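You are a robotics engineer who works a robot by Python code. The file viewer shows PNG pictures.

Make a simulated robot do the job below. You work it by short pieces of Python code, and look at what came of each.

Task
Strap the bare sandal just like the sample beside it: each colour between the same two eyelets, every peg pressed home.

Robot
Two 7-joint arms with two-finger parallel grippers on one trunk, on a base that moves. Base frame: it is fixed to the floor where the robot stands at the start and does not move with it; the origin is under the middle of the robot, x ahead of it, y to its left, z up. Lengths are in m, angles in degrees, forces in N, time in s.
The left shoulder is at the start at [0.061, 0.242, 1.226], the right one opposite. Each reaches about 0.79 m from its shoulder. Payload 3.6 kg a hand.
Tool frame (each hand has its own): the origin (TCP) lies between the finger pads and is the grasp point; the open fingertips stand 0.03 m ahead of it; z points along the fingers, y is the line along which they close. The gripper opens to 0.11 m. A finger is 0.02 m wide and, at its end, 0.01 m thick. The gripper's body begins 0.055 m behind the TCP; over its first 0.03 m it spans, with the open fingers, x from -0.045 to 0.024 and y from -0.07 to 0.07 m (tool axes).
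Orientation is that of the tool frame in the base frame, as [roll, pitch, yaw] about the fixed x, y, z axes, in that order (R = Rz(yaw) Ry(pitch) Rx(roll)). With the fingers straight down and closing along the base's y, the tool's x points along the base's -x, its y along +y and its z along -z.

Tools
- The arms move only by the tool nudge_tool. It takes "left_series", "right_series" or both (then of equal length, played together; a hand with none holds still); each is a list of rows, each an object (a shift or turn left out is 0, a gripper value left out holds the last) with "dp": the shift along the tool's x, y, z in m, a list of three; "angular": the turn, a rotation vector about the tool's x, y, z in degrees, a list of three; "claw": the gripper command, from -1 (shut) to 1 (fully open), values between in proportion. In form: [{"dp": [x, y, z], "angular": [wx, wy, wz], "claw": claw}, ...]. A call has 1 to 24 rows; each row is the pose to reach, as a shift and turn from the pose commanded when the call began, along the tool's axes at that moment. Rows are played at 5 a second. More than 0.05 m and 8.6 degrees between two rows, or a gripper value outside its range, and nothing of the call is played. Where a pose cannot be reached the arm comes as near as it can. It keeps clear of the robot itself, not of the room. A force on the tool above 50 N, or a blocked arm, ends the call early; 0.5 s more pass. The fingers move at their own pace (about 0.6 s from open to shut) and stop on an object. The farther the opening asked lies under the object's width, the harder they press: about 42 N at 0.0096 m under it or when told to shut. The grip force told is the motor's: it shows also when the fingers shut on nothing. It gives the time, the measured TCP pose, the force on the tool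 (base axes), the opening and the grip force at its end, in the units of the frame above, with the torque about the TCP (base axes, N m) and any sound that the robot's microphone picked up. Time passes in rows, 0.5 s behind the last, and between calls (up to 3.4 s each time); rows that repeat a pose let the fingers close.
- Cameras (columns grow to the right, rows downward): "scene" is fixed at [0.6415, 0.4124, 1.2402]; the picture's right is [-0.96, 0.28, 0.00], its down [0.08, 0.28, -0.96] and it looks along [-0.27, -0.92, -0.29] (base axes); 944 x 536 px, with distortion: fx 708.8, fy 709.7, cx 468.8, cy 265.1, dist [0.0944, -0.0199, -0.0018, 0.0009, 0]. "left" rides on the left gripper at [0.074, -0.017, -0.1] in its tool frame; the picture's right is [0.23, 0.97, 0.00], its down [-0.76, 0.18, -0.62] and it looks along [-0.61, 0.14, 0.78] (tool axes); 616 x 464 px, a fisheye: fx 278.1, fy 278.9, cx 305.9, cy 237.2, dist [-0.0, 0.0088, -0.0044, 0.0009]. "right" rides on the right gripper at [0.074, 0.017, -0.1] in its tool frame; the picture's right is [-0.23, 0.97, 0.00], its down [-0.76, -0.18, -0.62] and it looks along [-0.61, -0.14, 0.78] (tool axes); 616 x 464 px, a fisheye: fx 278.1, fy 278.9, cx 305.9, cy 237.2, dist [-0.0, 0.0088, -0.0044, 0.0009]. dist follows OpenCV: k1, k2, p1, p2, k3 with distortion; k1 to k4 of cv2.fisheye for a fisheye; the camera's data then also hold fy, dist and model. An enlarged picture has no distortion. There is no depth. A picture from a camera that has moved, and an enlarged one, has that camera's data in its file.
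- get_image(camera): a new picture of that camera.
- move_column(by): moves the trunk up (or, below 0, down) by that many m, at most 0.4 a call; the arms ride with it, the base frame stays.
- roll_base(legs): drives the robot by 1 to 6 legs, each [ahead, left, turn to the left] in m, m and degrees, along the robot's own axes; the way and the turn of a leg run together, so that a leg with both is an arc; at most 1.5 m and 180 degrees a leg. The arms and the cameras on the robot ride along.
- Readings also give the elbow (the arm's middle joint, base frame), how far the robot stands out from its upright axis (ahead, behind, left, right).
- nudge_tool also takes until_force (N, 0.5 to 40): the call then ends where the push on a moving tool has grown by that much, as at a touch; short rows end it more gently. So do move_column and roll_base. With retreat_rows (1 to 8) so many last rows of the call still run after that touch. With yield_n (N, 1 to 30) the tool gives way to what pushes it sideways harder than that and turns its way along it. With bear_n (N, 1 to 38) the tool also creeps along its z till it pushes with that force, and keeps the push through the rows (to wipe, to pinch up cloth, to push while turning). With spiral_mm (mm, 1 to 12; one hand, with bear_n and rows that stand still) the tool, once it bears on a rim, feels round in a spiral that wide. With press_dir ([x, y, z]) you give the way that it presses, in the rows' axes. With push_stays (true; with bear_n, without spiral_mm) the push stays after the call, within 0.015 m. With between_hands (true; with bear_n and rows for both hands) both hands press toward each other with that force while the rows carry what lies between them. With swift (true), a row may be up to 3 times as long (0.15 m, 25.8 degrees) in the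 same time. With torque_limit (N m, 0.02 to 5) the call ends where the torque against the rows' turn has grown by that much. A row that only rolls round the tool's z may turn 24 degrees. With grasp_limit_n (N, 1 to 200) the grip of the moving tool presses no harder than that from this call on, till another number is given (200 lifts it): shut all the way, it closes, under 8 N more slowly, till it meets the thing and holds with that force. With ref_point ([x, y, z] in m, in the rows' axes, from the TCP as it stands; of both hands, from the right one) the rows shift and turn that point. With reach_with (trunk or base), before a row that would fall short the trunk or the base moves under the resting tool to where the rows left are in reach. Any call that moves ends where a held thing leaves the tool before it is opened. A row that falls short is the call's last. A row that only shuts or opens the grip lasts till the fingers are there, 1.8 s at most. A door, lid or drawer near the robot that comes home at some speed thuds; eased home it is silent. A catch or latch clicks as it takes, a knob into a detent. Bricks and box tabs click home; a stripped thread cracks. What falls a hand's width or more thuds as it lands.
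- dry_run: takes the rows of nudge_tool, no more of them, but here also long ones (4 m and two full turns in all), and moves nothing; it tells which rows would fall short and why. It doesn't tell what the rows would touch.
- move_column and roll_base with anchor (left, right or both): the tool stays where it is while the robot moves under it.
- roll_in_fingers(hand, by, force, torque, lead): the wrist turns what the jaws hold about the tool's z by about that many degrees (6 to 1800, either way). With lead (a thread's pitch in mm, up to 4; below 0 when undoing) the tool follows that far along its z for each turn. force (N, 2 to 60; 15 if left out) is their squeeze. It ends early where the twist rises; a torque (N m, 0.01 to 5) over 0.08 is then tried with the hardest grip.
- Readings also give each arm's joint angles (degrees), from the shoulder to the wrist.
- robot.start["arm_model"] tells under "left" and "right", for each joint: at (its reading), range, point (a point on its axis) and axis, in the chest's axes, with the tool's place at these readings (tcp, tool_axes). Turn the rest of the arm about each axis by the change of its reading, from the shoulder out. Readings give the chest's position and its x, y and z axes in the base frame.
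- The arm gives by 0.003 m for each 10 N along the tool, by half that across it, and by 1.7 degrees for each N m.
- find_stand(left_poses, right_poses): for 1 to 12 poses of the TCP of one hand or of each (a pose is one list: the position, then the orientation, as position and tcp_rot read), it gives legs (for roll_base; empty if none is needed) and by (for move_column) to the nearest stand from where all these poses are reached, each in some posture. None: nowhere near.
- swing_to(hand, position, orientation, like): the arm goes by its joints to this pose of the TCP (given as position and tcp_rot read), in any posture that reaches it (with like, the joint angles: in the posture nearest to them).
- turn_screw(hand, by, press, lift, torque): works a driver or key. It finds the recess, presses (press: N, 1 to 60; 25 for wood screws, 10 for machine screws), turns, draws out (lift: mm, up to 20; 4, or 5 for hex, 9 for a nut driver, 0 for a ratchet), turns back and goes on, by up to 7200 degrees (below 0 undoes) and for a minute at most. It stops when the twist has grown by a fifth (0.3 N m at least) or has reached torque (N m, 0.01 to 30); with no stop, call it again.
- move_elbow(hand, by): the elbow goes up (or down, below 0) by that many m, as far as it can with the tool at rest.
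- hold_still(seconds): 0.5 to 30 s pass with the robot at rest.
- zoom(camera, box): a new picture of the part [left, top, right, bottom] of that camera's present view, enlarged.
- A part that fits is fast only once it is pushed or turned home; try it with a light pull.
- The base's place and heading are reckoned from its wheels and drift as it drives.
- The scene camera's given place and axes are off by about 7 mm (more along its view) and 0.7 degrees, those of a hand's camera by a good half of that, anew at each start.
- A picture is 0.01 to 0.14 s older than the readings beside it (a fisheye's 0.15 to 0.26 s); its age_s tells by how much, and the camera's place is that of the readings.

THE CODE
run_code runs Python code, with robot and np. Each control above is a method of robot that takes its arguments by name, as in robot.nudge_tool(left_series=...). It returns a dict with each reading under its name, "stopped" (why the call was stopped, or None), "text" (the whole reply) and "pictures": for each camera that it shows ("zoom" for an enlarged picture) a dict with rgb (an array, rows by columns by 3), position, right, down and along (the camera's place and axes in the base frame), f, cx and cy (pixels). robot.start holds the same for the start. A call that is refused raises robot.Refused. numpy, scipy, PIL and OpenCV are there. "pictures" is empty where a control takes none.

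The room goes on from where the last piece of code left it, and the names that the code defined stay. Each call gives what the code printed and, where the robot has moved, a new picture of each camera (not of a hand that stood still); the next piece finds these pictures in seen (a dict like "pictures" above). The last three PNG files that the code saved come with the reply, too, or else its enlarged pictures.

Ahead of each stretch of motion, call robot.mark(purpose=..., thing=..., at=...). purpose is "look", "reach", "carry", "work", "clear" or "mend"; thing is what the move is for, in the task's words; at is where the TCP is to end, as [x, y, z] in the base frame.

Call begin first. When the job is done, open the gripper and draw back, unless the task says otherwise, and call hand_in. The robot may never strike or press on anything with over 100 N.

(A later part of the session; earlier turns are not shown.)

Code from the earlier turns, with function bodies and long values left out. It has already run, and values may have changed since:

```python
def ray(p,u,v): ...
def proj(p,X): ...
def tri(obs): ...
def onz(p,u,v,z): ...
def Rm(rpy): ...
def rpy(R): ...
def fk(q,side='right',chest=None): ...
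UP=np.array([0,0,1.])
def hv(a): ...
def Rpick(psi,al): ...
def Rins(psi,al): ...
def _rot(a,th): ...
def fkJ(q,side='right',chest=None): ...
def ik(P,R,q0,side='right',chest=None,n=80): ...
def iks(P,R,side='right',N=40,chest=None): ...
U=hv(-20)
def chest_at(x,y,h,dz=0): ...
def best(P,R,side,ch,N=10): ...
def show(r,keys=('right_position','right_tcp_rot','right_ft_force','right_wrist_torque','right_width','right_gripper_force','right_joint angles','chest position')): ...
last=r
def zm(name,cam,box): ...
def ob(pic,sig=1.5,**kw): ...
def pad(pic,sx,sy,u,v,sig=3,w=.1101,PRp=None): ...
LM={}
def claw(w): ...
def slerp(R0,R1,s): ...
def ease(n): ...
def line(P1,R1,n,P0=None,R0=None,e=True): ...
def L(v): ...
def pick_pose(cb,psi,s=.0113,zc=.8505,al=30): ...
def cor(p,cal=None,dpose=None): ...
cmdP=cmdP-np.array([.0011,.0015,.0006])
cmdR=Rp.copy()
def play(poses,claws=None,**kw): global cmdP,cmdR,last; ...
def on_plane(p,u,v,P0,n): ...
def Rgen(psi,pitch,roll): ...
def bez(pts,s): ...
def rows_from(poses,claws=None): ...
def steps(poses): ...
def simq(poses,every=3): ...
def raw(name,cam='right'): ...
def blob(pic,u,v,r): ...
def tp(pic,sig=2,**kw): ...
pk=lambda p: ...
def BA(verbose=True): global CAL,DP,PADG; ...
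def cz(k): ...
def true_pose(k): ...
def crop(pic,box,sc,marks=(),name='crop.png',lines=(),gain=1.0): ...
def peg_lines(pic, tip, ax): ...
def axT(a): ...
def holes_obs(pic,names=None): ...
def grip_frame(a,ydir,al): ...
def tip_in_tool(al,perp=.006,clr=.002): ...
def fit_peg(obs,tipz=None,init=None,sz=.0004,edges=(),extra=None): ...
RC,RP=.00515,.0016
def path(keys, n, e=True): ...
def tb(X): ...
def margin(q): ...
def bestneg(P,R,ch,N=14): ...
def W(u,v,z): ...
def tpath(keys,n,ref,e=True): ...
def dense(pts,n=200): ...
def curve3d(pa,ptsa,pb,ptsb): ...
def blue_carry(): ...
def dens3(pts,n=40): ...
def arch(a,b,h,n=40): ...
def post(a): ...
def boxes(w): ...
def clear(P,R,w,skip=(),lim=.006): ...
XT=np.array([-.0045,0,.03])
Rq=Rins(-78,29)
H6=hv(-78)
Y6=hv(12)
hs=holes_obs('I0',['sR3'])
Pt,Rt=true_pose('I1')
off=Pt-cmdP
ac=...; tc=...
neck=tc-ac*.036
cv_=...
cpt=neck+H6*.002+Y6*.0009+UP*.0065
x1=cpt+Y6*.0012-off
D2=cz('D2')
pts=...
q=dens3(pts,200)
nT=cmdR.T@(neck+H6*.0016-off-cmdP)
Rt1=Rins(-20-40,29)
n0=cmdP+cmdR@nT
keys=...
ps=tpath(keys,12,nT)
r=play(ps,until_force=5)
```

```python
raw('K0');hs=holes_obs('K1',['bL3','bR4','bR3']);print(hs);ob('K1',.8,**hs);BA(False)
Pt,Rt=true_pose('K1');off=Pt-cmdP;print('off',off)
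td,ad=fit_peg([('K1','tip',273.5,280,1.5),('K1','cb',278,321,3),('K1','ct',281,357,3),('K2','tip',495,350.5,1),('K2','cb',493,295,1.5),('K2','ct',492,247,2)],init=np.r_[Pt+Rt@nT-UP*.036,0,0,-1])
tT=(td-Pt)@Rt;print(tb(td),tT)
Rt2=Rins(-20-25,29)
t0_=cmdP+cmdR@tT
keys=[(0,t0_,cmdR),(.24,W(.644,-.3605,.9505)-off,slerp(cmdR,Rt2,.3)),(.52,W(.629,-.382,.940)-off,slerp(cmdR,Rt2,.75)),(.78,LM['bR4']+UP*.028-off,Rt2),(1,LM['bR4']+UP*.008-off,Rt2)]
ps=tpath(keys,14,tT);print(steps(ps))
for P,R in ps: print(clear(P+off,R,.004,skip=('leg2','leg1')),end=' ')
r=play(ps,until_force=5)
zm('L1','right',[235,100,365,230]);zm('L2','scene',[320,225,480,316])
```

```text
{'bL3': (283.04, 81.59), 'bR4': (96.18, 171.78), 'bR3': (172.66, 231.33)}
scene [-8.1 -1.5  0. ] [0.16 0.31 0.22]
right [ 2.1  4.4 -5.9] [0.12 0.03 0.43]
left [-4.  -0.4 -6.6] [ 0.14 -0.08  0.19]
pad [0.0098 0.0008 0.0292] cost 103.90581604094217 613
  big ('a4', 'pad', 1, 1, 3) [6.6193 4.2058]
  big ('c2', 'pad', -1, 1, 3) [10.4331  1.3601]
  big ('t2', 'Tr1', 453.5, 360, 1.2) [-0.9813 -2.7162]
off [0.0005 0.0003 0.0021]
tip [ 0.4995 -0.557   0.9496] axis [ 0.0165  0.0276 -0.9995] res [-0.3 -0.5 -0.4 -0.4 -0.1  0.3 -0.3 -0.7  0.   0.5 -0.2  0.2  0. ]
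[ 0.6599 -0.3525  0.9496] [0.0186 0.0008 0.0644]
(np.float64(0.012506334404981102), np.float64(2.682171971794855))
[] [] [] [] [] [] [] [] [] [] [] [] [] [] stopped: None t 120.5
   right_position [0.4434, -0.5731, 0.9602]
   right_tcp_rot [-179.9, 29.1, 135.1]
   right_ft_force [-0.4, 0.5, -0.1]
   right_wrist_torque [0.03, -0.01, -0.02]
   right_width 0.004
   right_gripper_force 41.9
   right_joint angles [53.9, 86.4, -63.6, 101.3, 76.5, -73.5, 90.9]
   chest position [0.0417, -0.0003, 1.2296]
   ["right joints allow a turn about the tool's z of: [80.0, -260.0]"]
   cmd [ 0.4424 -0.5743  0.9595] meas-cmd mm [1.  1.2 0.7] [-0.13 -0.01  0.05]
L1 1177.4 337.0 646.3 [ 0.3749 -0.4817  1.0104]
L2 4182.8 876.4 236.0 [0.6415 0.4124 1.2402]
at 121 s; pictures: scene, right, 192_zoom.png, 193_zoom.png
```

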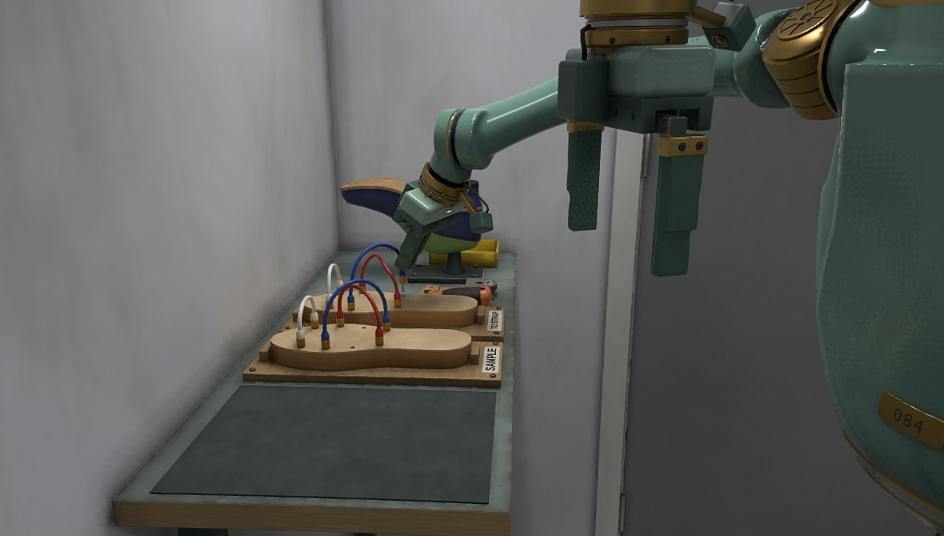

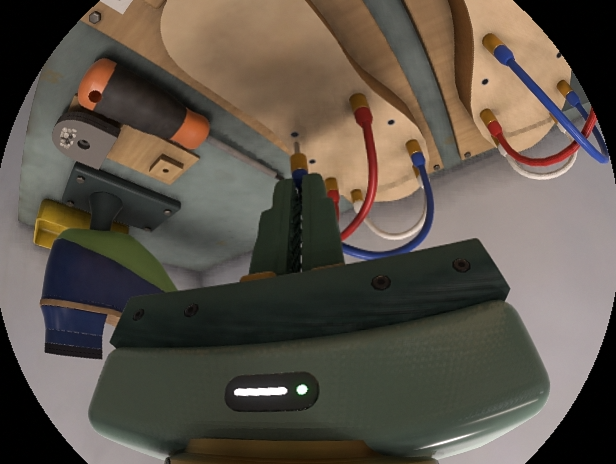

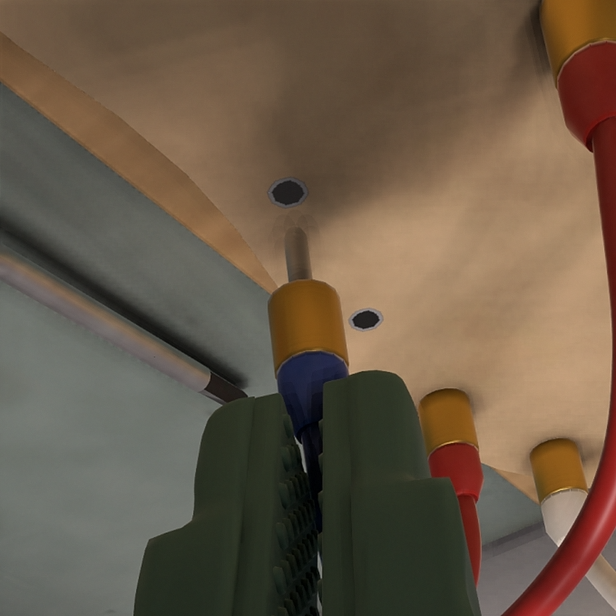

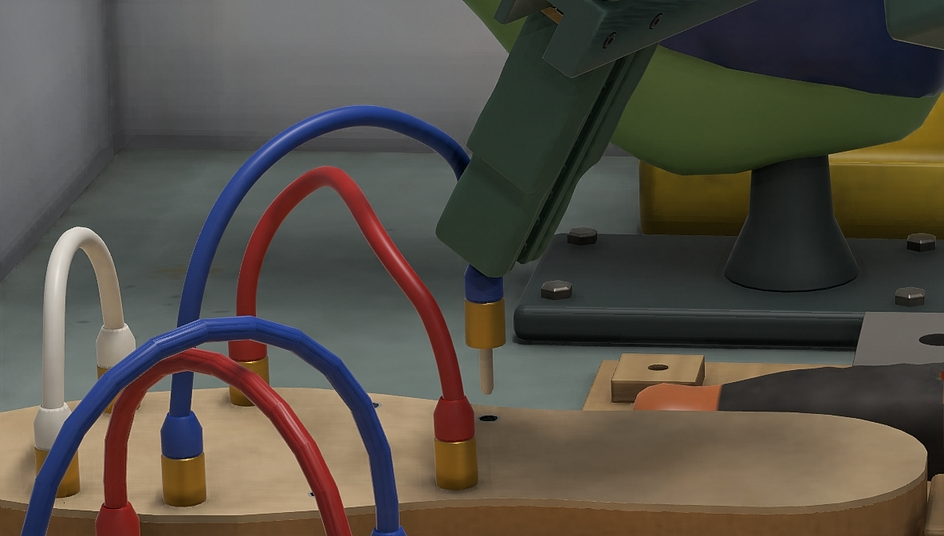

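```python
raw('L0');ob('L1',1,bR4=(288,192),bR3=(366,319.5));hs=holes_obs('L0',['bL3','sR3']);ob('L0',.5,**hs);ob('L0',.7,boltBR=(95,18));BA(False)
Pt,Rt=true_pose('L1');print('off',Pt-cmdP)
td,ad=fit_peg([('L1','tip',295,230,2),('L1','cb',303,303,3),('L1','ct',311,371,3),('L2','tip',487.5,394,1),('L2','cb',485.7,342,1.5),('L2','ct',484.5,299,2)],init=np.r_[LM['bR4']+UP*.007,0,0,-1])
e=LM['bR4']-td;print('hole-tip',e,tb(e),'axis',tb(ad))
crop('L2',(450,270,525,440),5,proj(cz('L2'),np.array([td,LM['bR4'],[*td[:2],LM['bR4'][2]]])),'L2.png',peg_lines('L2',td,-UP),1.4)
crop('L1',(245,160,375,400),3,proj(cz('L1'),np.array([td,LM['bR4'],[*td[:2],LM['bR4'][2]]])),'L1.png',peg_lines('L1',td,-UP),1.6)
```

```text
scene [-7.9 -1.6  0.4] [0.15 0.3  0.24]
right [ 2.1  4.5 -5.9] [0.14 0.03 0.43]
left [-4.1 -0.4 -6.5] [ 0.13 -0.08  0.19]
pad [0.0098 0.0008 0.0292] cost 107.35114648060129 629
  big ('c2', 'pad', -1, 1, 3) [10.4508  1.4595]
  big ('t2', 'Tr1', 453.5, 360, 1.2) [-1.0228 -2.7828]
off [0.0005 0.0014 0.0012]
tip [ 0.4543 -0.5841  0.8949] axis [ 0.0084  0.0033 -1.    ] res [-0.6 -1.1 -0.1 -0.5  0.   0.  -0.9 -0.9 -0.2  0.4 -0.  -0.8  0. ]
hole-tip [-0.0003  0.0001 -0.0067] [-0.0003 -0.0001 -0.0067] axis [ 0.0067  0.006  -1.    ]
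at 121 s; pictures: L2.png, L1.png
```

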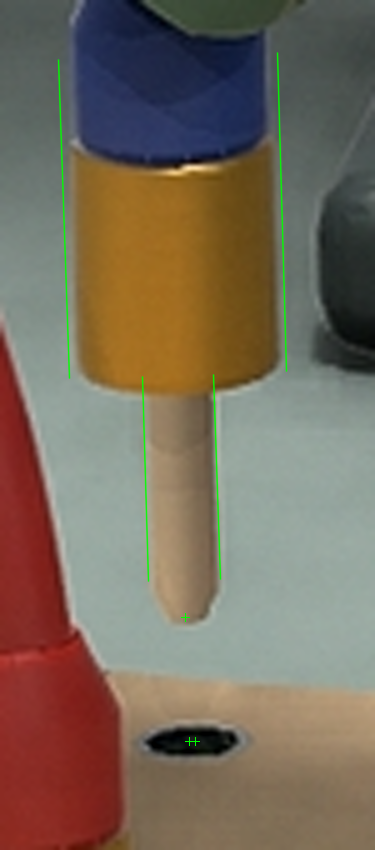

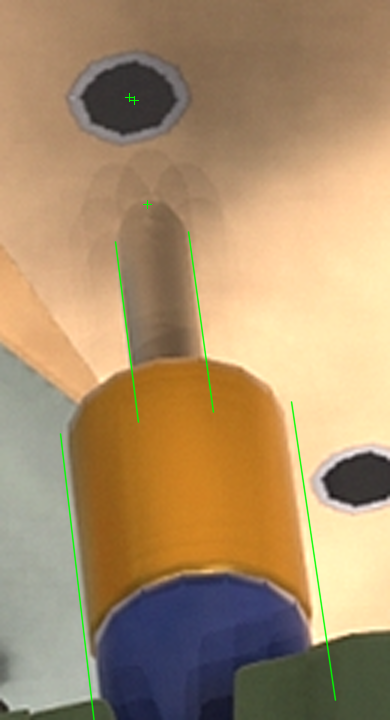

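```python
P1=cmdP+np.array([-.0002,.0001,0])
robot.mark(purpose='work',thing='blue strap, press the second peg home',at=L(P1-UP*.024))
ps=[(P1-UP*z,cmdR) for z in np.arange(.0015,.034,.002)]
z0_=last['right_position'][2]
r=play(ps,until_force=22)
print('went down',z0_-r['right_position'][2])
zm('M1','right',[250,115,350,215]);zm('M2','scene',[320,225,480,316])
```

```text
stopped: None t 124.4
   right_position [0.4424, -0.5731, 0.9361]
   right_tcp_rot [180.0, 29.9, 135.0]
   right_ft_force [-0.8, 1.1, 17.9]
   right_wrist_torque [-0.12, -0.16, -0.03]
   right_width 0.0041
   right_gripper_force 42.4
   right_joint angles [51.3, 84.9, -64.9, 99.6, 71.5, -69.0, 92.2]
   chest position [0.0386, 0.0016, 1.2291]
   ["right joints allow a turn about the tool's z of: [80.0, -260.0]", 'heard: snap']
   cmd [ 0.4422 -0.5742  0.926 ] meas-cmd mm [ 0.2  1.1 10.1] [-0.64 -0.64 -0.  ]
went down 0.02410000000000001
M1 1557.1 344.5 740.4 [ 0.3737 -0.4798  0.9856]
M2 4182.8 876.4 236.0 [0.6415 0.4124 1.2402]
at 124 s; pictures: scene, right, 196_zoom.png, 197_zoom.png
```

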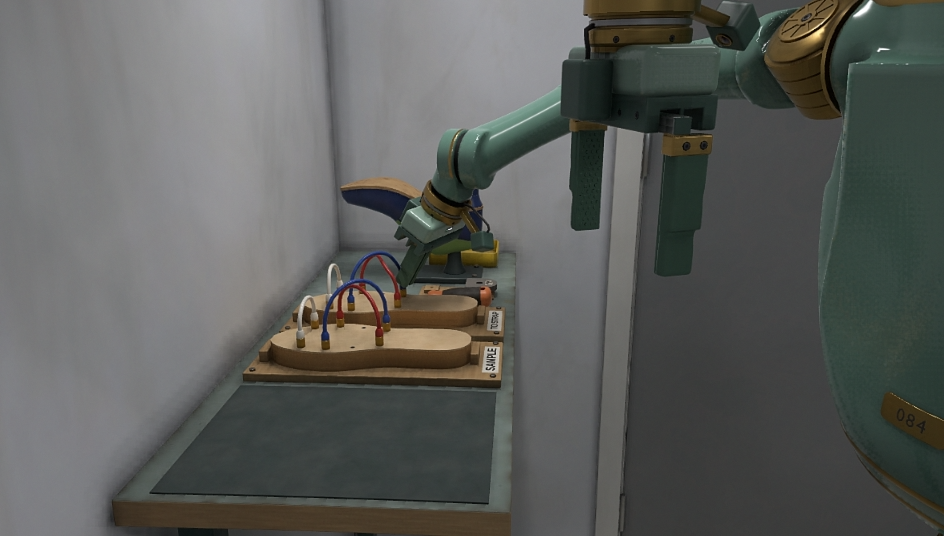

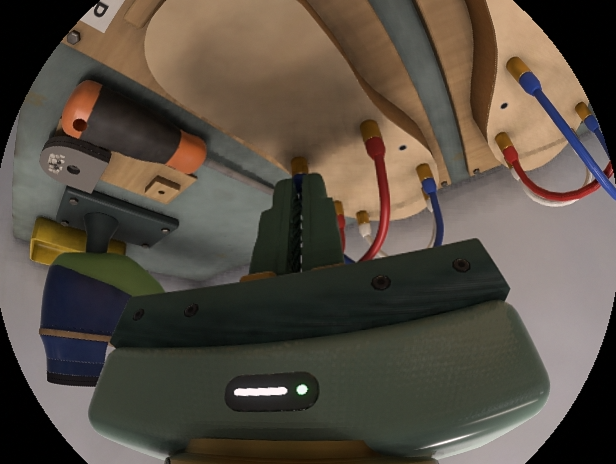

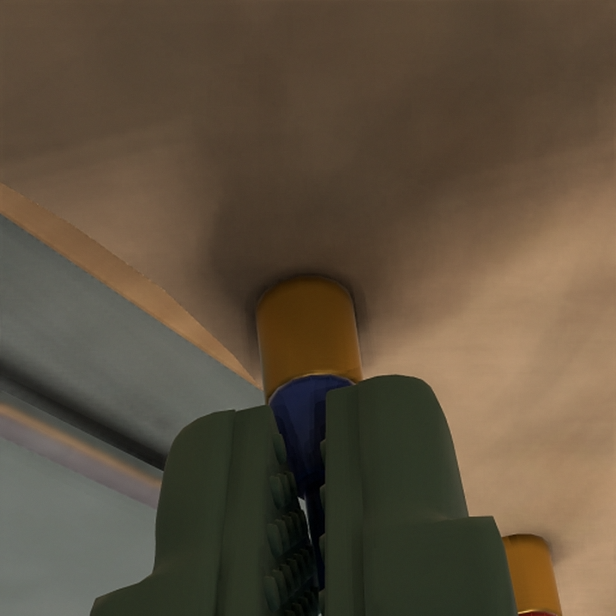

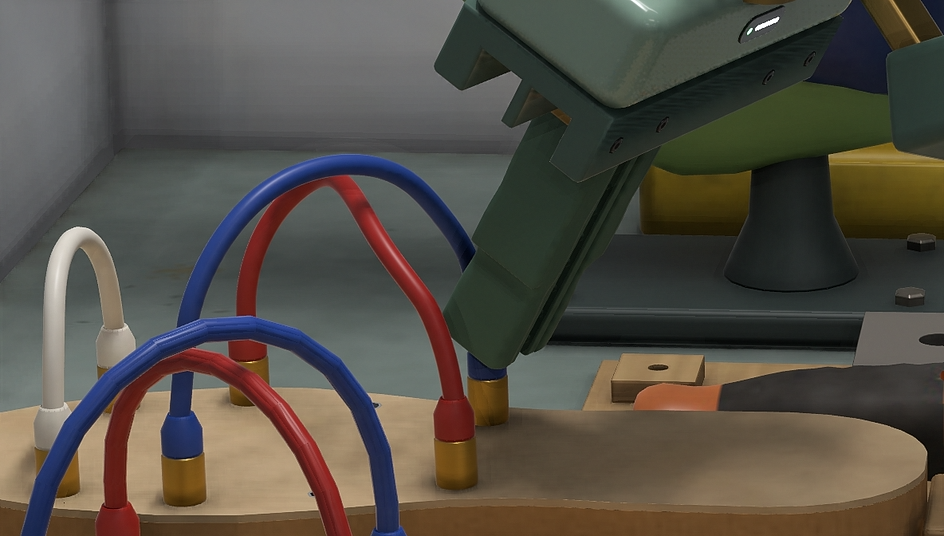

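```python
P0=cmdP.copy();H7=hv(-45);Pw=P0+UP*.0115
Pend=Pw-U*.13+UP*.125
robot.mark(purpose='clear',thing='strapped sandal',at=L(Pend))
ps=[(P0+UP*.005,cmdR),(P0+UP*.010,cmdR),(P0+UP*.0105,cmdR),(Pw,cmdR)]
tail=path([(0,Pw,cmdR),(.25,Pw-H7*.012-U*.016+UP*.018,cmdR),(1,Pend,cmdR)],12)
ws=[.016]*7+[.04,.07,.10,.11,.11]
for (P,R),w in zip(tail,ws): print(clear(P,R,w,skip=('leg2','leg1')),end=' ')
r=play(ps+tail,[-1.,-1.,claw(.016),claw(.016)]+[claw(w) for w in ws])
zm('N1','scene',[280,235,440,326]);zm('N2','scene',[230,235,520,400])
```

```text
[] [] [] [] [] [] [] [] [] [] [] [] stopped: None t 128.1
   right_position [0.3224, -0.5299, 1.0638]
   right_tcp_rot [-179.9, 29.1, 135.2]
   right_ft_force [0.2, -0.6, -1.1]
   right_wrist_torque [0.03, -0.01, -0.02]
   right_width 0.1101
   right_gripper_force 0.1
   right_joint angles [56.8, 114.9, -61.3, 132.6, 87.8, -75.3, 97.7]
   chest position [0.0399, -0.001, 1.2314]
   ["right joints allow a turn about the tool's z of: [70.0, -270.0]"]
   cmd [ 0.32   -0.5297  1.0625] meas-cmd mm [ 2.4 -0.2  1.3] [-0.13 -0.01  0.15]
N1 4182.8 1110.9 177.1 [0.6415 0.4124 1.2402]
N2 2310.9 774.0 97.8 [0.6415 0.4124 1.2402]
at 128 s; pictures: scene, right, 200_zoom.png, 201_zoom.png
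```

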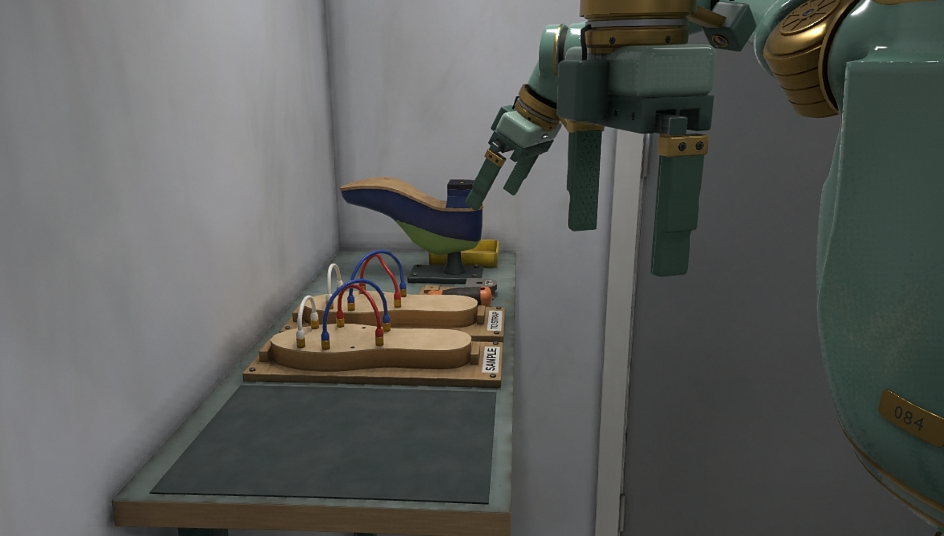

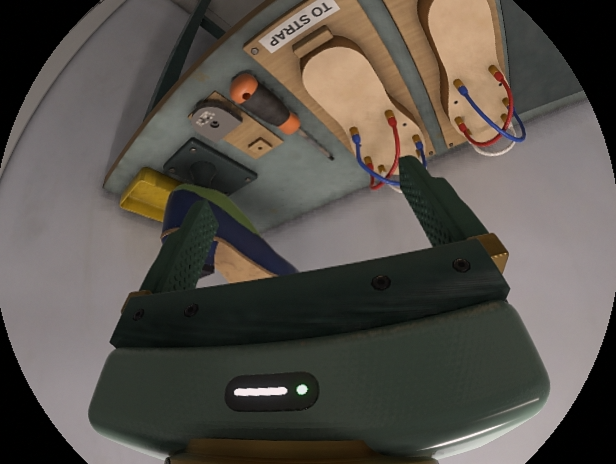

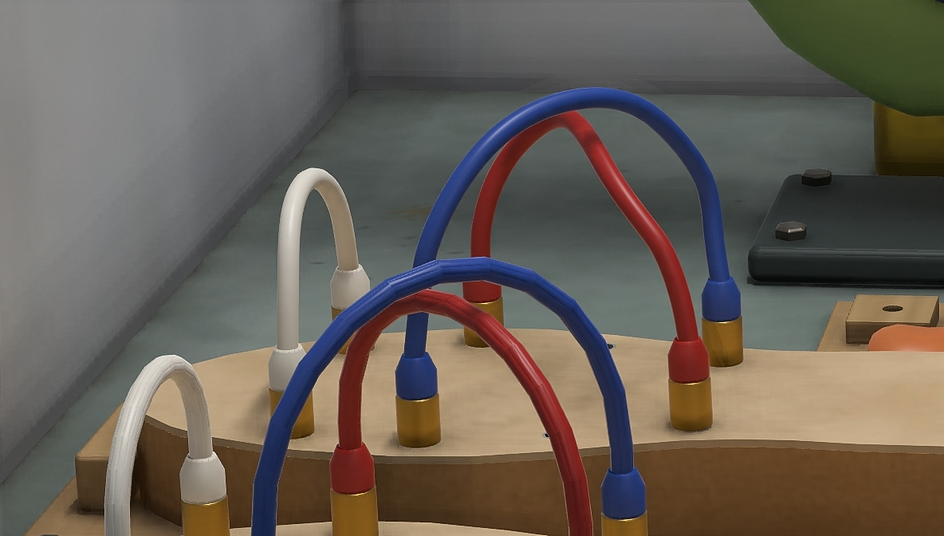

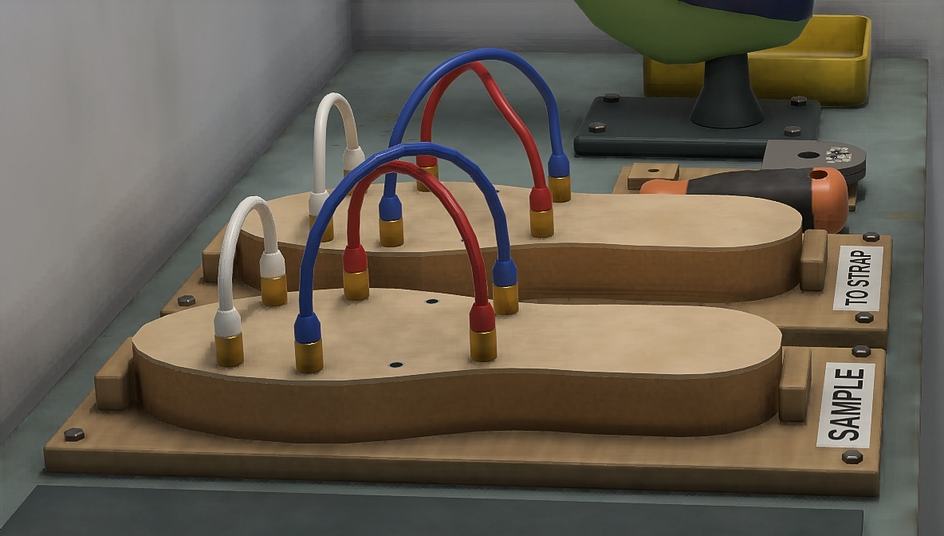

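```python
C=cz('N1');mk=[]
for n in('bL1','bR1','bL2','bR4','bL4','bR2'):
    t=C['position']-LM[n];t[2]=0;t/=np.linalg.norm(t)
    mk+=[proj(C,LM[n]+t*.0052+UP*z)[0] for z in(0,.012)]
crop('N1',(255,250,760,470),2,mk,'N1.png',(),1.4)
zm('N3','right',[335,55,535,205])
```

```text
N3 494.7 -52.3 601.6 [ 0.2521 -0.4366  1.1155]
at 128 s; pictures: N1.png
```

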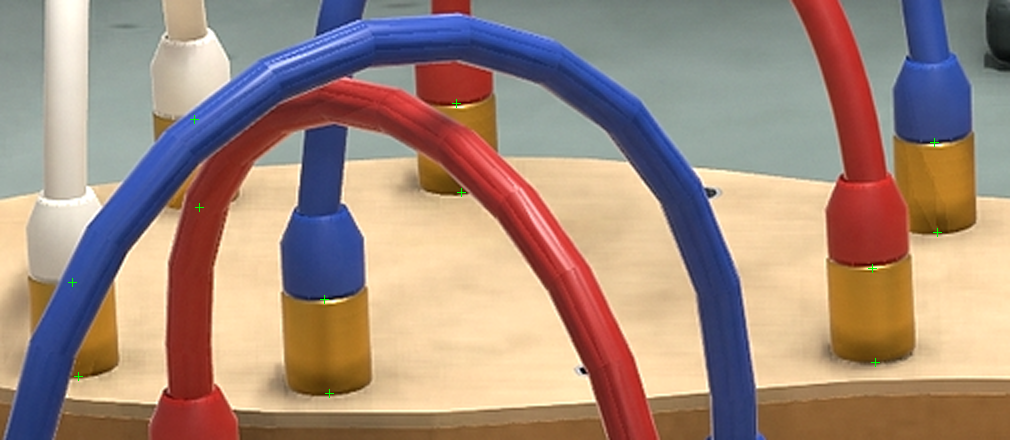

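View /workdir/runs/start0

```text
180M	/workdir/runs/start0
236K	/workdir/runs/start0/G1.png
208K	/workdir/runs/start0/G2.png
308K	/workdir/runs/start0/H1.png
220K	/workdir/runs/start0/L1.png
200K	/workdir/runs/start0/L2.png
472K	/workdir/runs/start0/N1.png
340K	/workdir/runs/start0/d2.png
292K	/workdir/runs/start0/e2.png
264K	/workdir/runs/start0/f1.png
344K	/workdir/runs/start0/f2.png
316K	/workdir/runs/start0/i2.png
340K	/workdir/runs/start0/i5.png
380K	/workdir/runs/start0/j2.png
232K	/workdir/runs/start0/m1.png
224K	/workdir/runs/start0/m2.png
4.0K	/workdir/runs/start0/now.json
108M	/workdir/runs/start0/pics
4.0K	/workdir/runs/start0/pics/000_left.json
344K	/workdir/runs/start0/pics/000_left.png
4.0K	/workdir/runs/start0/pics/000_right.json
356K	/workdir/runs/start0/pics/000_right.png
4.0K	/workdir/runs/start0/pics/000_scene.json
560K	/workdir/runs/start0/pics/000_scene.png
4.0K	/workdir/runs/start0/pics/001_left.json
352K	/workdir/runs/start0/pics/001_left.png
4.0K	/workdir/runs/start0/pics/001_right.json
344K	/workdir/runs/start0/pics/001_right.png
4.0K	/workdir/runs/start0/pics/001_scene.json
560K	/workdir/runs/start0/pics/001_scene.png
4.0K	/workdir/runs/start0/pics/002_zoom.json
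596K	/workdir/runs/start0/pics/002_zoom.png
4.0K	/workdir/runs/start0/pics/003_zoom.json
552K	/workdir/runs/start0/pics/003_zoom.png
4.0K	/workdir/runs/start0/pics/004_zoom.json
448K	/workdir/runs/start0/pics/004_zoom.png
4.0K	/workdir/runs/start0/pics/005_zoom.json
472K	/workdir/runs/start0/pics/005_zoom.png
4.0K	/workdir/runs/start0/pics/006_zoom.json
412K	/workdir/runs/start0/pics/006_zoom.png
4.0K	/workdir/runs/start0/pics/007_zoom.json
480K	/workdir/runs/start0/pics/007_zoom.png
4.0K	/workdir/runs/start0/pics/008_zoom.json
572K	/workdir/runs/start0/pics/008_zoom.png
4.0K	/workdir/runs/start0/pics/009_zoom.json
528K	/workdir/runs/start0/pics/009_zoom.png
4.0K	/workdir/runs/start0/pics/010_zoom.json
504K	/workdir/runs/start0/pics/010_zoom.png
4.0K	/workdir/runs/start0/pics/011_zoom.json
568K	/workdir/runs/start0/pics/011_zoom.png
4.0K	/workdir/runs/start0/pics/012_zoom.json
480K	/workdir/runs/start0/pics/012_zoom.png
4.0K	/workdir/runs/start0/pics/014_left.json
348K	/workdir/runs/start0/pics/014_left.png
4.0K	/workdir/runs/start0/pics/014_right.json
356K	/workdir/runs/start0/pics/014_right.png
4.0K	/workdir/runs/start0/pics/014_scene.json
580K	/workdir/runs/start0/pics/014_scene.png
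4.0K	/workdir/runs/start0/pics/015_zoom.json
380K	/workdir/runs/start0/pics/015_zoom.png
4.0K	/workdir/runs/start0/pics/016_zoom.json
416K	/workdir/runs/start0/pics/016_zoom.png
4.0K	/workdir/runs/start0/pics/017_zoom.json
412K	/workdir/runs/start0/pics/017_zoom.png
4.0K	/workdir/runs/start0/pics/018_zoom.json
576K	/workdir/runs/start0/pics/018_zoom.png
4.0K	/workdir/runs/start0/pics/019_zoom.json
404K	/workdir/runs/start0/pics/019_zoom.png
4.0K	/workdir/runs/start0/pics/020_zoom.json
384K	/workdir/runs/start0/pics/020_zoom.png
4.0K	/workdir/runs/start0/pics/022_zoom.json
368K	/workdir/runs/start0/pics/022_zoom.png
4.0K	/workdir/runs/start0/pics/023_zoom.json
524K	/workdir/runs/start0/pics/023_zoom.png
4.0K	/workdir/runs/start0/pics/024_left.json
348K	/workdir/runs/start0/pics/024_left.png
4.0K	/workdir/runs/start0/pics/024_right.json
352K	/workdir/runs/start0/pics/024_right.png
4.0K	/workdir/runs/start0/pics/024_scene.json
576K	/workdir/runs/start0/pics/024_scene.png
4.0K	/workdir/runs/start0/pics/025_zoom.json
396K	/workdir/runs/start0/pics/025_zoom.png
4.0K	/workdir/runs/start0/pics/026_zoom.json
400K	/workdir/runs/start0/pics/026_zoom.png
4.0K	/workdir/runs/start0/pics/028_zoom.json
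372K	/workdir/runs/start0/pics/028_zoom.png
4.0K	/workdir/runs/start0/pics/029_zoom.json
536K	/workdir/runs/start0/pics/029_zoom.png
4.0K	/workdir/runs/start0/pics/030_left.json
348K	/workdir/runs/start0/pics/030_left.png
4.0K	/workdir/runs/start0/pics/030_right.json
348K	/workdir/runs/start0/pics/030_right.png
4.0K	/workdir/runs/start0/pics/030_scene.json
576K	/workdir/runs/start0/pics/030_scene.png
4.0K	/workdir/runs/start0/pics/033_zoom.json
404K	/workdir/runs/start0/pics/033_zoom.png
4.0K	/workdir/runs/start0/pics/034_zoom.json
576K	/workdir/runs/start0/pics/034_zoom.png
4.0K	/workdir/runs/start0/pics/035_left.json
348K	/workdir/runs/start0/pics/035_left.png
4.0K	/workdir/runs/start0/pics/035_right.json
360K	/workdir/runs/start0/pics/035_right.png
4.0K	/workdir/runs/start0/pics/035_scene.json
576K	/workdir/runs/start0/pics/035_scene.png
4.0K	/workdir/runs/start0/pics/037_left.json
348K	/workdir/runs/start0/pics/037_left.png
4.0K	/workdir/runs/start0/pics/037_right.json
356K	/workdir/runs/start0/pics/037_right.png
4.0K	/workdir/runs/start0/pics/037_scene.json
576K	/workdir/runs/start0/pics/037_scene.png
4.0K	/workdir/runs/start0/pics/039_left.json
348K	/workdir/runs/start0/pics/039_left.png
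4.0K	/workdir/runs/start0/pics/039_right.json
364K	/workdir/runs/start0/pics/039_right.png
4.0K	/workdir/runs/start0/pics/039_scene.json
576K	/workdir/runs/start0/pics/039_scene.png
4.0K	/workdir/runs/start0/pics/041_zoom.json
388K	/workdir/runs/start0/pics/041_zoom.png
4.0K	/workdir/runs/start0/pics/042_zoom.json
572K	/workdir/runs/start0/pics/042_zoom.png
4.0K	/workdir/runs/start0/pics/043_zoom.json
408K	/workdir/runs/start0/pics/043_zoom.png
4.0K	/workdir/runs/start0/pics/044_left.json
348K	/workdir/runs/start0/pics/044_left.png
4.0K	/workdir/runs/start0/pics/044_right.json
344K	/workdir/runs/start0/pics/044_right.png
4.0K	/workdir/runs/start0/pics/044_scene.json
572K	/workdir/runs/start0/pics/044_scene.png
4.0K	/workdir/runs/start0/pics/046_zoom.json
388K	/workdir/runs/start0/pics/046_zoom.png
4.0K	/workdir/runs/start0/pics/047_zoom.json
588K	/workdir/runs/start0/pics/047_zoom.png
4.0K	/workdir/runs/start0/pics/048_left.json
344K	/workdir/runs/start0/pics/048_left.png
4.0K	/workdir/runs/start0/pics/048_right.json
344K	/workdir/runs/start0/pics/048_right.png
4.0K	/workdir/runs/start0/pics/048_scene.json
572K	/workdir/runs/start0/pics/048_scene.png
4.0K	/workdir/runs/start0/pics/050_zoom.json
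400K	/workdir/runs/start0/pics/050_zoom.png
4.0K	/workdir/runs/start0/pics/051_zoom.json
600K	/workdir/runs/start0/pics/051_zoom.png
4.0K	/workdir/runs/start0/pics/052_left.json
348K	/workdir/runs/start0/pics/052_left.png
4.0K	/workdir/runs/start0/pics/052_right.json
348K	/workdir/runs/start0/pics/052_right.png
4.0K	/workdir/runs/start0/pics/052_scene.json
572K	/workdir/runs/start0/pics/052_scene.png
4.0K	/workdir/runs/start0/pics/054_zoom.json
400K	/workdir/runs/start0/pics/054_zoom.png
4.0K	/workdir/runs/start0/pics/055_zoom.json
600K	/workdir/runs/start0/pics/055_zoom.png
4.0K	/workdir/runs/start0/pics/056_left.json
348K	/workdir/runs/start0/pics/056_left.png
4.0K	/workdir/runs/start0/pics/056_right.json
340K	/workdir/runs/start0/pics/056_right.png
4.0K	/workdir/runs/start0/pics/056_scene.json
572K	/workdir/runs/start0/pics/056_scene.png
4.0K	/workdir/runs/start0/pics/058_zoom.json
408K	/workdir/runs/start0/pics/058_zoom.png
4.0K	/workdir/runs/start0/pics/059_zoom.json
588K	/workdir/runs/start0/pics/059_zoom.png
4.0K	/workdir/runs/start0/pics/060_left.json
348K	/workdir/runs/start0/pics/060_left.png
4.0K	/workdir/runs/start0/pics/060_right.json
344K	/workdir/runs/start0/pics/060_right.png
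4.0K	/workdir/runs/start0/pics/060_scene.json
572K	/workdir/runs/start0/pics/060_scene.png
4.0K	/workdir/runs/start0/pics/061_zoom.json
380K	/workdir/runs/start0/pics/061_zoom.png
4.0K	/workdir/runs/start0/pics/062_zoom.json
416K	/workdir/runs/start0/pics/062_zoom.png
4.0K	/workdir/runs/start0/pics/063_zoom.json
392K	/workdir/runs/start0/pics/063_zoom.png
4.0K	/workdir/runs/start0/pics/065_zoom.json
392K	/workdir/runs/start0/pics/065_zoom.png
4.0K	/workdir/runs/start0/pics/066_zoom.json
576K	/workdir/runs/start0/pics/066_zoom.png
4.0K	/workdir/runs/start0/pics/067_left.json
344K	/workdir/runs/start0/pics/067_left.png
4.0K	/workdir/runs/start0/pics/067_right.json
340K	/workdir/runs/start0/pics/067_right.png
< truncated lines 183-337 >
344K	/workdir/runs/start0/pics/133_left.png
4.0K	/workdir/runs/start0/pics/133_right.json
340K	/workdir/runs/start0/pics/133_right.png
4.0K	/workdir/runs/start0/pics/133_scene.json
568K	/workdir/runs/start0/pics/133_scene.png
4.0K	/workdir/runs/start0/pics/135_zoom.json
400K	/workdir/runs/start0/pics/135_zoom.png
4.0K	/workdir/runs/start0/pics/136_zoom.json
584K	/workdir/runs/start0/pics/136_zoom.png
4.0K	/workdir/runs/start0/pics/137_left.json
348K	/workdir/runs/start0/pics/137_left.png
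4.0K	/workdir/runs/start0/pics/137_right.json
344K	/workdir/runs/start0/pics/137_right.png
4.0K	/workdir/runs/start0/pics/137_scene.json
568K	/workdir/runs/start0/pics/137_scene.png
4.0K	/workdir/runs/start0/pics/139_zoom.json
404K	/workdir/runs/start0/pics/139_zoom.png
4.0K	/workdir/runs/start0/pics/140_zoom.json
592K	/workdir/runs/start0/pics/140_zoom.png
4.0K	/workdir/runs/start0/pics/141_left.json
348K	/workdir/runs/start0/pics/141_left.png
4.0K	/workdir/runs/start0/pics/141_right.json
332K	/workdir/runs/start0/pics/141_right.png
4.0K	/workdir/runs/start0/pics/141_scene.json
568K	/workdir/runs/start0/pics/141_scene.png
4.0K	/workdir/runs/start0/pics/143_zoom.json
392K	/workdir/runs/start0/pics/143_zoom.png
4.0K	/workdir/runs/start0/pics/144_zoom.json
596K	/workdir/runs/start0/pics/144_zoom.png
4.0K	/workdir/runs/start0/pics/145_left.json
348K	/workdir/runs/start0/pics/145_left.png
4.0K	/workdir/runs/start0/pics/145_right.json
336K	/workdir/runs/start0/pics/145_right.png
4.0K	/workdir/runs/start0/pics/145_scene.json
568K	/workdir/runs/start0/pics/145_scene.png
4.0K	/workdir/runs/start0/pics/147_left.json
348K	/workdir/runs/start0/pics/147_left.png
4.0K	/workdir/runs/start0/pics/147_right.json
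332K	/workdir/runs/start0/pics/147_right.png
4.0K	/workdir/runs/start0/pics/147_scene.json
564K	/workdir/runs/start0/pics/147_scene.png
4.0K	/workdir/runs/start0/pics/149_zoom.json
460K	/workdir/runs/start0/pics/149_zoom.png
4.0K	/workdir/runs/start0/pics/150_zoom.json
588K	/workdir/runs/start0/pics/150_zoom.png
4.0K	/workdir/runs/start0/pics/151_left.json
344K	/workdir/runs/start0/pics/151_left.png
4.0K	/workdir/runs/start0/pics/151_right.json
340K	/workdir/runs/start0/pics/151_right.png
4.0K	/workdir/runs/start0/pics/151_scene.json
568K	/workdir/runs/start0/pics/151_scene.png
4.0K	/workdir/runs/start0/pics/153_zoom.json
388K	/workdir/runs/start0/pics/153_zoom.png
4.0K	/workdir/runs/start0/pics/154_zoom.json
520K	/workdir/runs/start0/pics/154_zoom.png
4.0K	/workdir/runs/start0/pics/155_left.json
348K	/workdir/runs/start0/pics/155_left.png
4.0K	/workdir/runs/start0/pics/155_right.json
328K	/workdir/runs/start0/pics/155_right.png
4.0K	/workdir/runs/start0/pics/155_scene.json
568K	/workdir/runs/start0/pics/155_scene.png
4.0K	/workdir/runs/start0/pics/157_zoom.json
364K	/workdir/runs/start0/pics/157_zoom.png
4.0K	/workdir/runs/start0/pics/158_zoom.json
540K	/workdir/runs/start0/pics/158_zoom.png
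4.0K	/workdir/runs/start0/pics/159_left.json
344K	/workdir/runs/start0/pics/159_left.png
4.0K	/workdir/runs/start0/pics/159_right.json
324K	/workdir/runs/start0/pics/159_right.png
4.0K	/workdir/runs/start0/pics/159_scene.json
572K	/workdir/runs/start0/pics/159_scene.png
4.0K	/workdir/runs/start0/pics/161_left.json
344K	/workdir/runs/start0/pics/161_left.png
4.0K	/workdir/runs/start0/pics/161_right.json
320K	/workdir/runs/start0/pics/161_right.png
4.0K	/workdir/runs/start0/pics/161_scene.json
572K	/workdir/runs/start0/pics/161_scene.png
4.0K	/workdir/runs/start0/pics/165_zoom.json
424K	/workdir/runs/start0/pics/165_zoom.png
4.0K	/workdir/runs/start0/pics/166_zoom.json
576K	/workdir/runs/start0/pics/166_zoom.png
4.0K	/workdir/runs/start0/pics/167_left.json
352K	/workdir/runs/start0/pics/167_left.png
4.0K	/workdir/runs/start0/pics/167_right.json
348K	/workdir/runs/start0/pics/167_right.png
4.0K	/workdir/runs/start0/pics/167_scene.json
564K	/workdir/runs/start0/pics/167_scene.png
4.0K	/workdir/runs/start0/pics/169_zoom.json
408K	/workdir/runs/start0/pics/169_zoom.png
4.0K	/workdir/runs/start0/pics/170_zoom.json
604K	/workdir/runs/start0/pics/170_zoom.png
4.0K	/workdir/runs/start0/pics/171_left.json
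340K	/workdir/runs/start0/pics/171_left.png
4.0K	/workdir/runs/start0/pics/171_right.json
352K	/workdir/runs/start0/pics/171_right.png
4.0K	/workdir/runs/start0/pics/171_scene.json
568K	/workdir/runs/start0/pics/171_scene.png
4.0K	/workdir/runs/start0/pics/172_zoom.json
408K	/workdir/runs/start0/pics/172_zoom.png
4.0K	/workdir/runs/start0/pics/174_zoom.json
416K	/workdir/runs/start0/pics/174_zoom.png
4.0K	/workdir/runs/start0/pics/175_zoom.json
620K	/workdir/runs/start0/pics/175_zoom.png
4.0K	/workdir/runs/start0/pics/176_left.json
340K	/workdir/runs/start0/pics/176_left.png
4.0K	/workdir/runs/start0/pics/176_right.json
356K	/workdir/runs/start0/pics/176_right.png
4.0K	/workdir/runs/start0/pics/176_scene.json
564K	/workdir/runs/start0/pics/176_scene.png
4.0K	/workdir/runs/start0/pics/179_zoom.json
428K	/workdir/runs/start0/pics/179_zoom.png
4.0K	/workdir/runs/start0/pics/180_zoom.json
604K	/workdir/runs/start0/pics/180_zoom.png
4.0K	/workdir/runs/start0/pics/181_left.json
340K	/workdir/runs/start0/pics/181_left.png
4.0K	/workdir/runs/start0/pics/181_right.json
344K	/workdir/runs/start0/pics/181_right.png
4.0K	/workdir/runs/start0/pics/181_scene.json
564K	/workdir/runs/start0/pics/181_scene.png
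4.0K	/workdir/runs/start0/pics/184_zoom.json
412K	/workdir/runs/start0/pics/184_zoom.png
4.0K	/workdir/runs/start0/pics/185_zoom.json
600K	/workdir/runs/start0/pics/185_zoom.png
4.0K	/workdir/runs/start0/pics/186_left.json
352K	/workdir/runs/start0/pics/186_left.png
4.0K	/workdir/runs/start0/pics/186_right.json
340K	/workdir/runs/start0/pics/186_right.png
4.0K	/workdir/runs/start0/pics/186_scene.json
564K	/workdir/runs/start0/pics/186_scene.png
4.0K	/workdir/runs/start0/pics/188_zoom.json
452K	/workdir/runs/start0/pics/188_zoom.png
4.0K	/workdir/runs/start0/pics/189_zoom.json
560K	/workdir/runs/start0/pics/189_zoom.png
4.0K	/workdir/runs/start0/pics/190_left.json
344K	/workdir/runs/start0/pics/190_left.png
4.0K	/workdir/runs/start0/pics/190_right.json
352K	/workdir/runs/start0/pics/190_right.png
4.0K	/workdir/runs/start0/pics/190_scene.json
564K	/workdir/runs/start0/pics/190_scene.png
4.0K	/workdir/runs/start0/pics/192_zoom.json
412K	/workdir/runs/start0/pics/192_zoom.png
4.0K	/workdir/runs/start0/pics/193_zoom.json
596K	/workdir/runs/start0/pics/193_zoom.png
4.0K	/workdir/runs/start0/pics/194_left.json
348K	/workdir/runs/start0/pics/194_left.png
4.0K	/workdir/runs/start0/pics/194_right.json
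356K	/workdir/runs/start0/pics/194_right.png
4.0K	/workdir/runs/start0/pics/194_scene.json
568K	/workdir/runs/start0/pics/194_scene.png
4.0K	/workdir/runs/start0/pics/196_zoom.json
384K	/workdir/runs/start0/pics/196_zoom.png
4.0K	/workdir/runs/start0/pics/197_zoom.json
608K	/workdir/runs/start0/pics/197_zoom.png
4.0K	/workdir/runs/start0/pics/198_left.json
344K	/workdir/runs/start0/pics/198_left.png
4.0K	/workdir/runs/start0/pics/198_right.json
348K	/workdir/runs/start0/pics/198_right.png
4.0K	/workdir/runs/start0/pics/198_scene.json
564K	/workdir/runs/start0/pics/198_scene.png
4.0K	/workdir/runs/start0/pics/200_zoom.json
592K	/workdir/runs/start0/pics/200_zoom.png
4.0K	/workdir/runs/start0/pics/201_zoom.json
608K	/workdir/runs/start0/pics/201_zoom.png
4.0K	/workdir/runs/start0/pics/202_left.json
348K	/workdir/runs/start0/pics/202_left.png
4.0K	/workdir/runs/start0/pics/202_right.json
348K	/workdir/runs/start0/pics/202_right.png
4.0K	/workdir/runs/start0/pics/202_scene.json
564K	/workdir/runs/start0/pics/202_scene.png
4.0K	/workdir/runs/start0/pics/203_zoom.json
452K	/workdir/runs/start0/pics/203_zoom.png
0	/workdir/runs/start0/printed.txt
200K	/workdir/runs/start0/t1.png
312K	/workdir/runs/start0/t2.png
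240K	/workdir/runs/start0/u1.png
196K	/workdir/runs/start0/u2.png
408K	/workdir/runs/start0/v1.png
352K	/workdir/runs/start0/v2.png
220K	/workdir/runs/start0/y1.png
208K	/workdir/runs/start0/y2.png
284K	/workdir/runs/start0/z1.png
184K	/workdir/runs/start0/z2.png
```

Request:
hand_in()

```text
Handed in.
```

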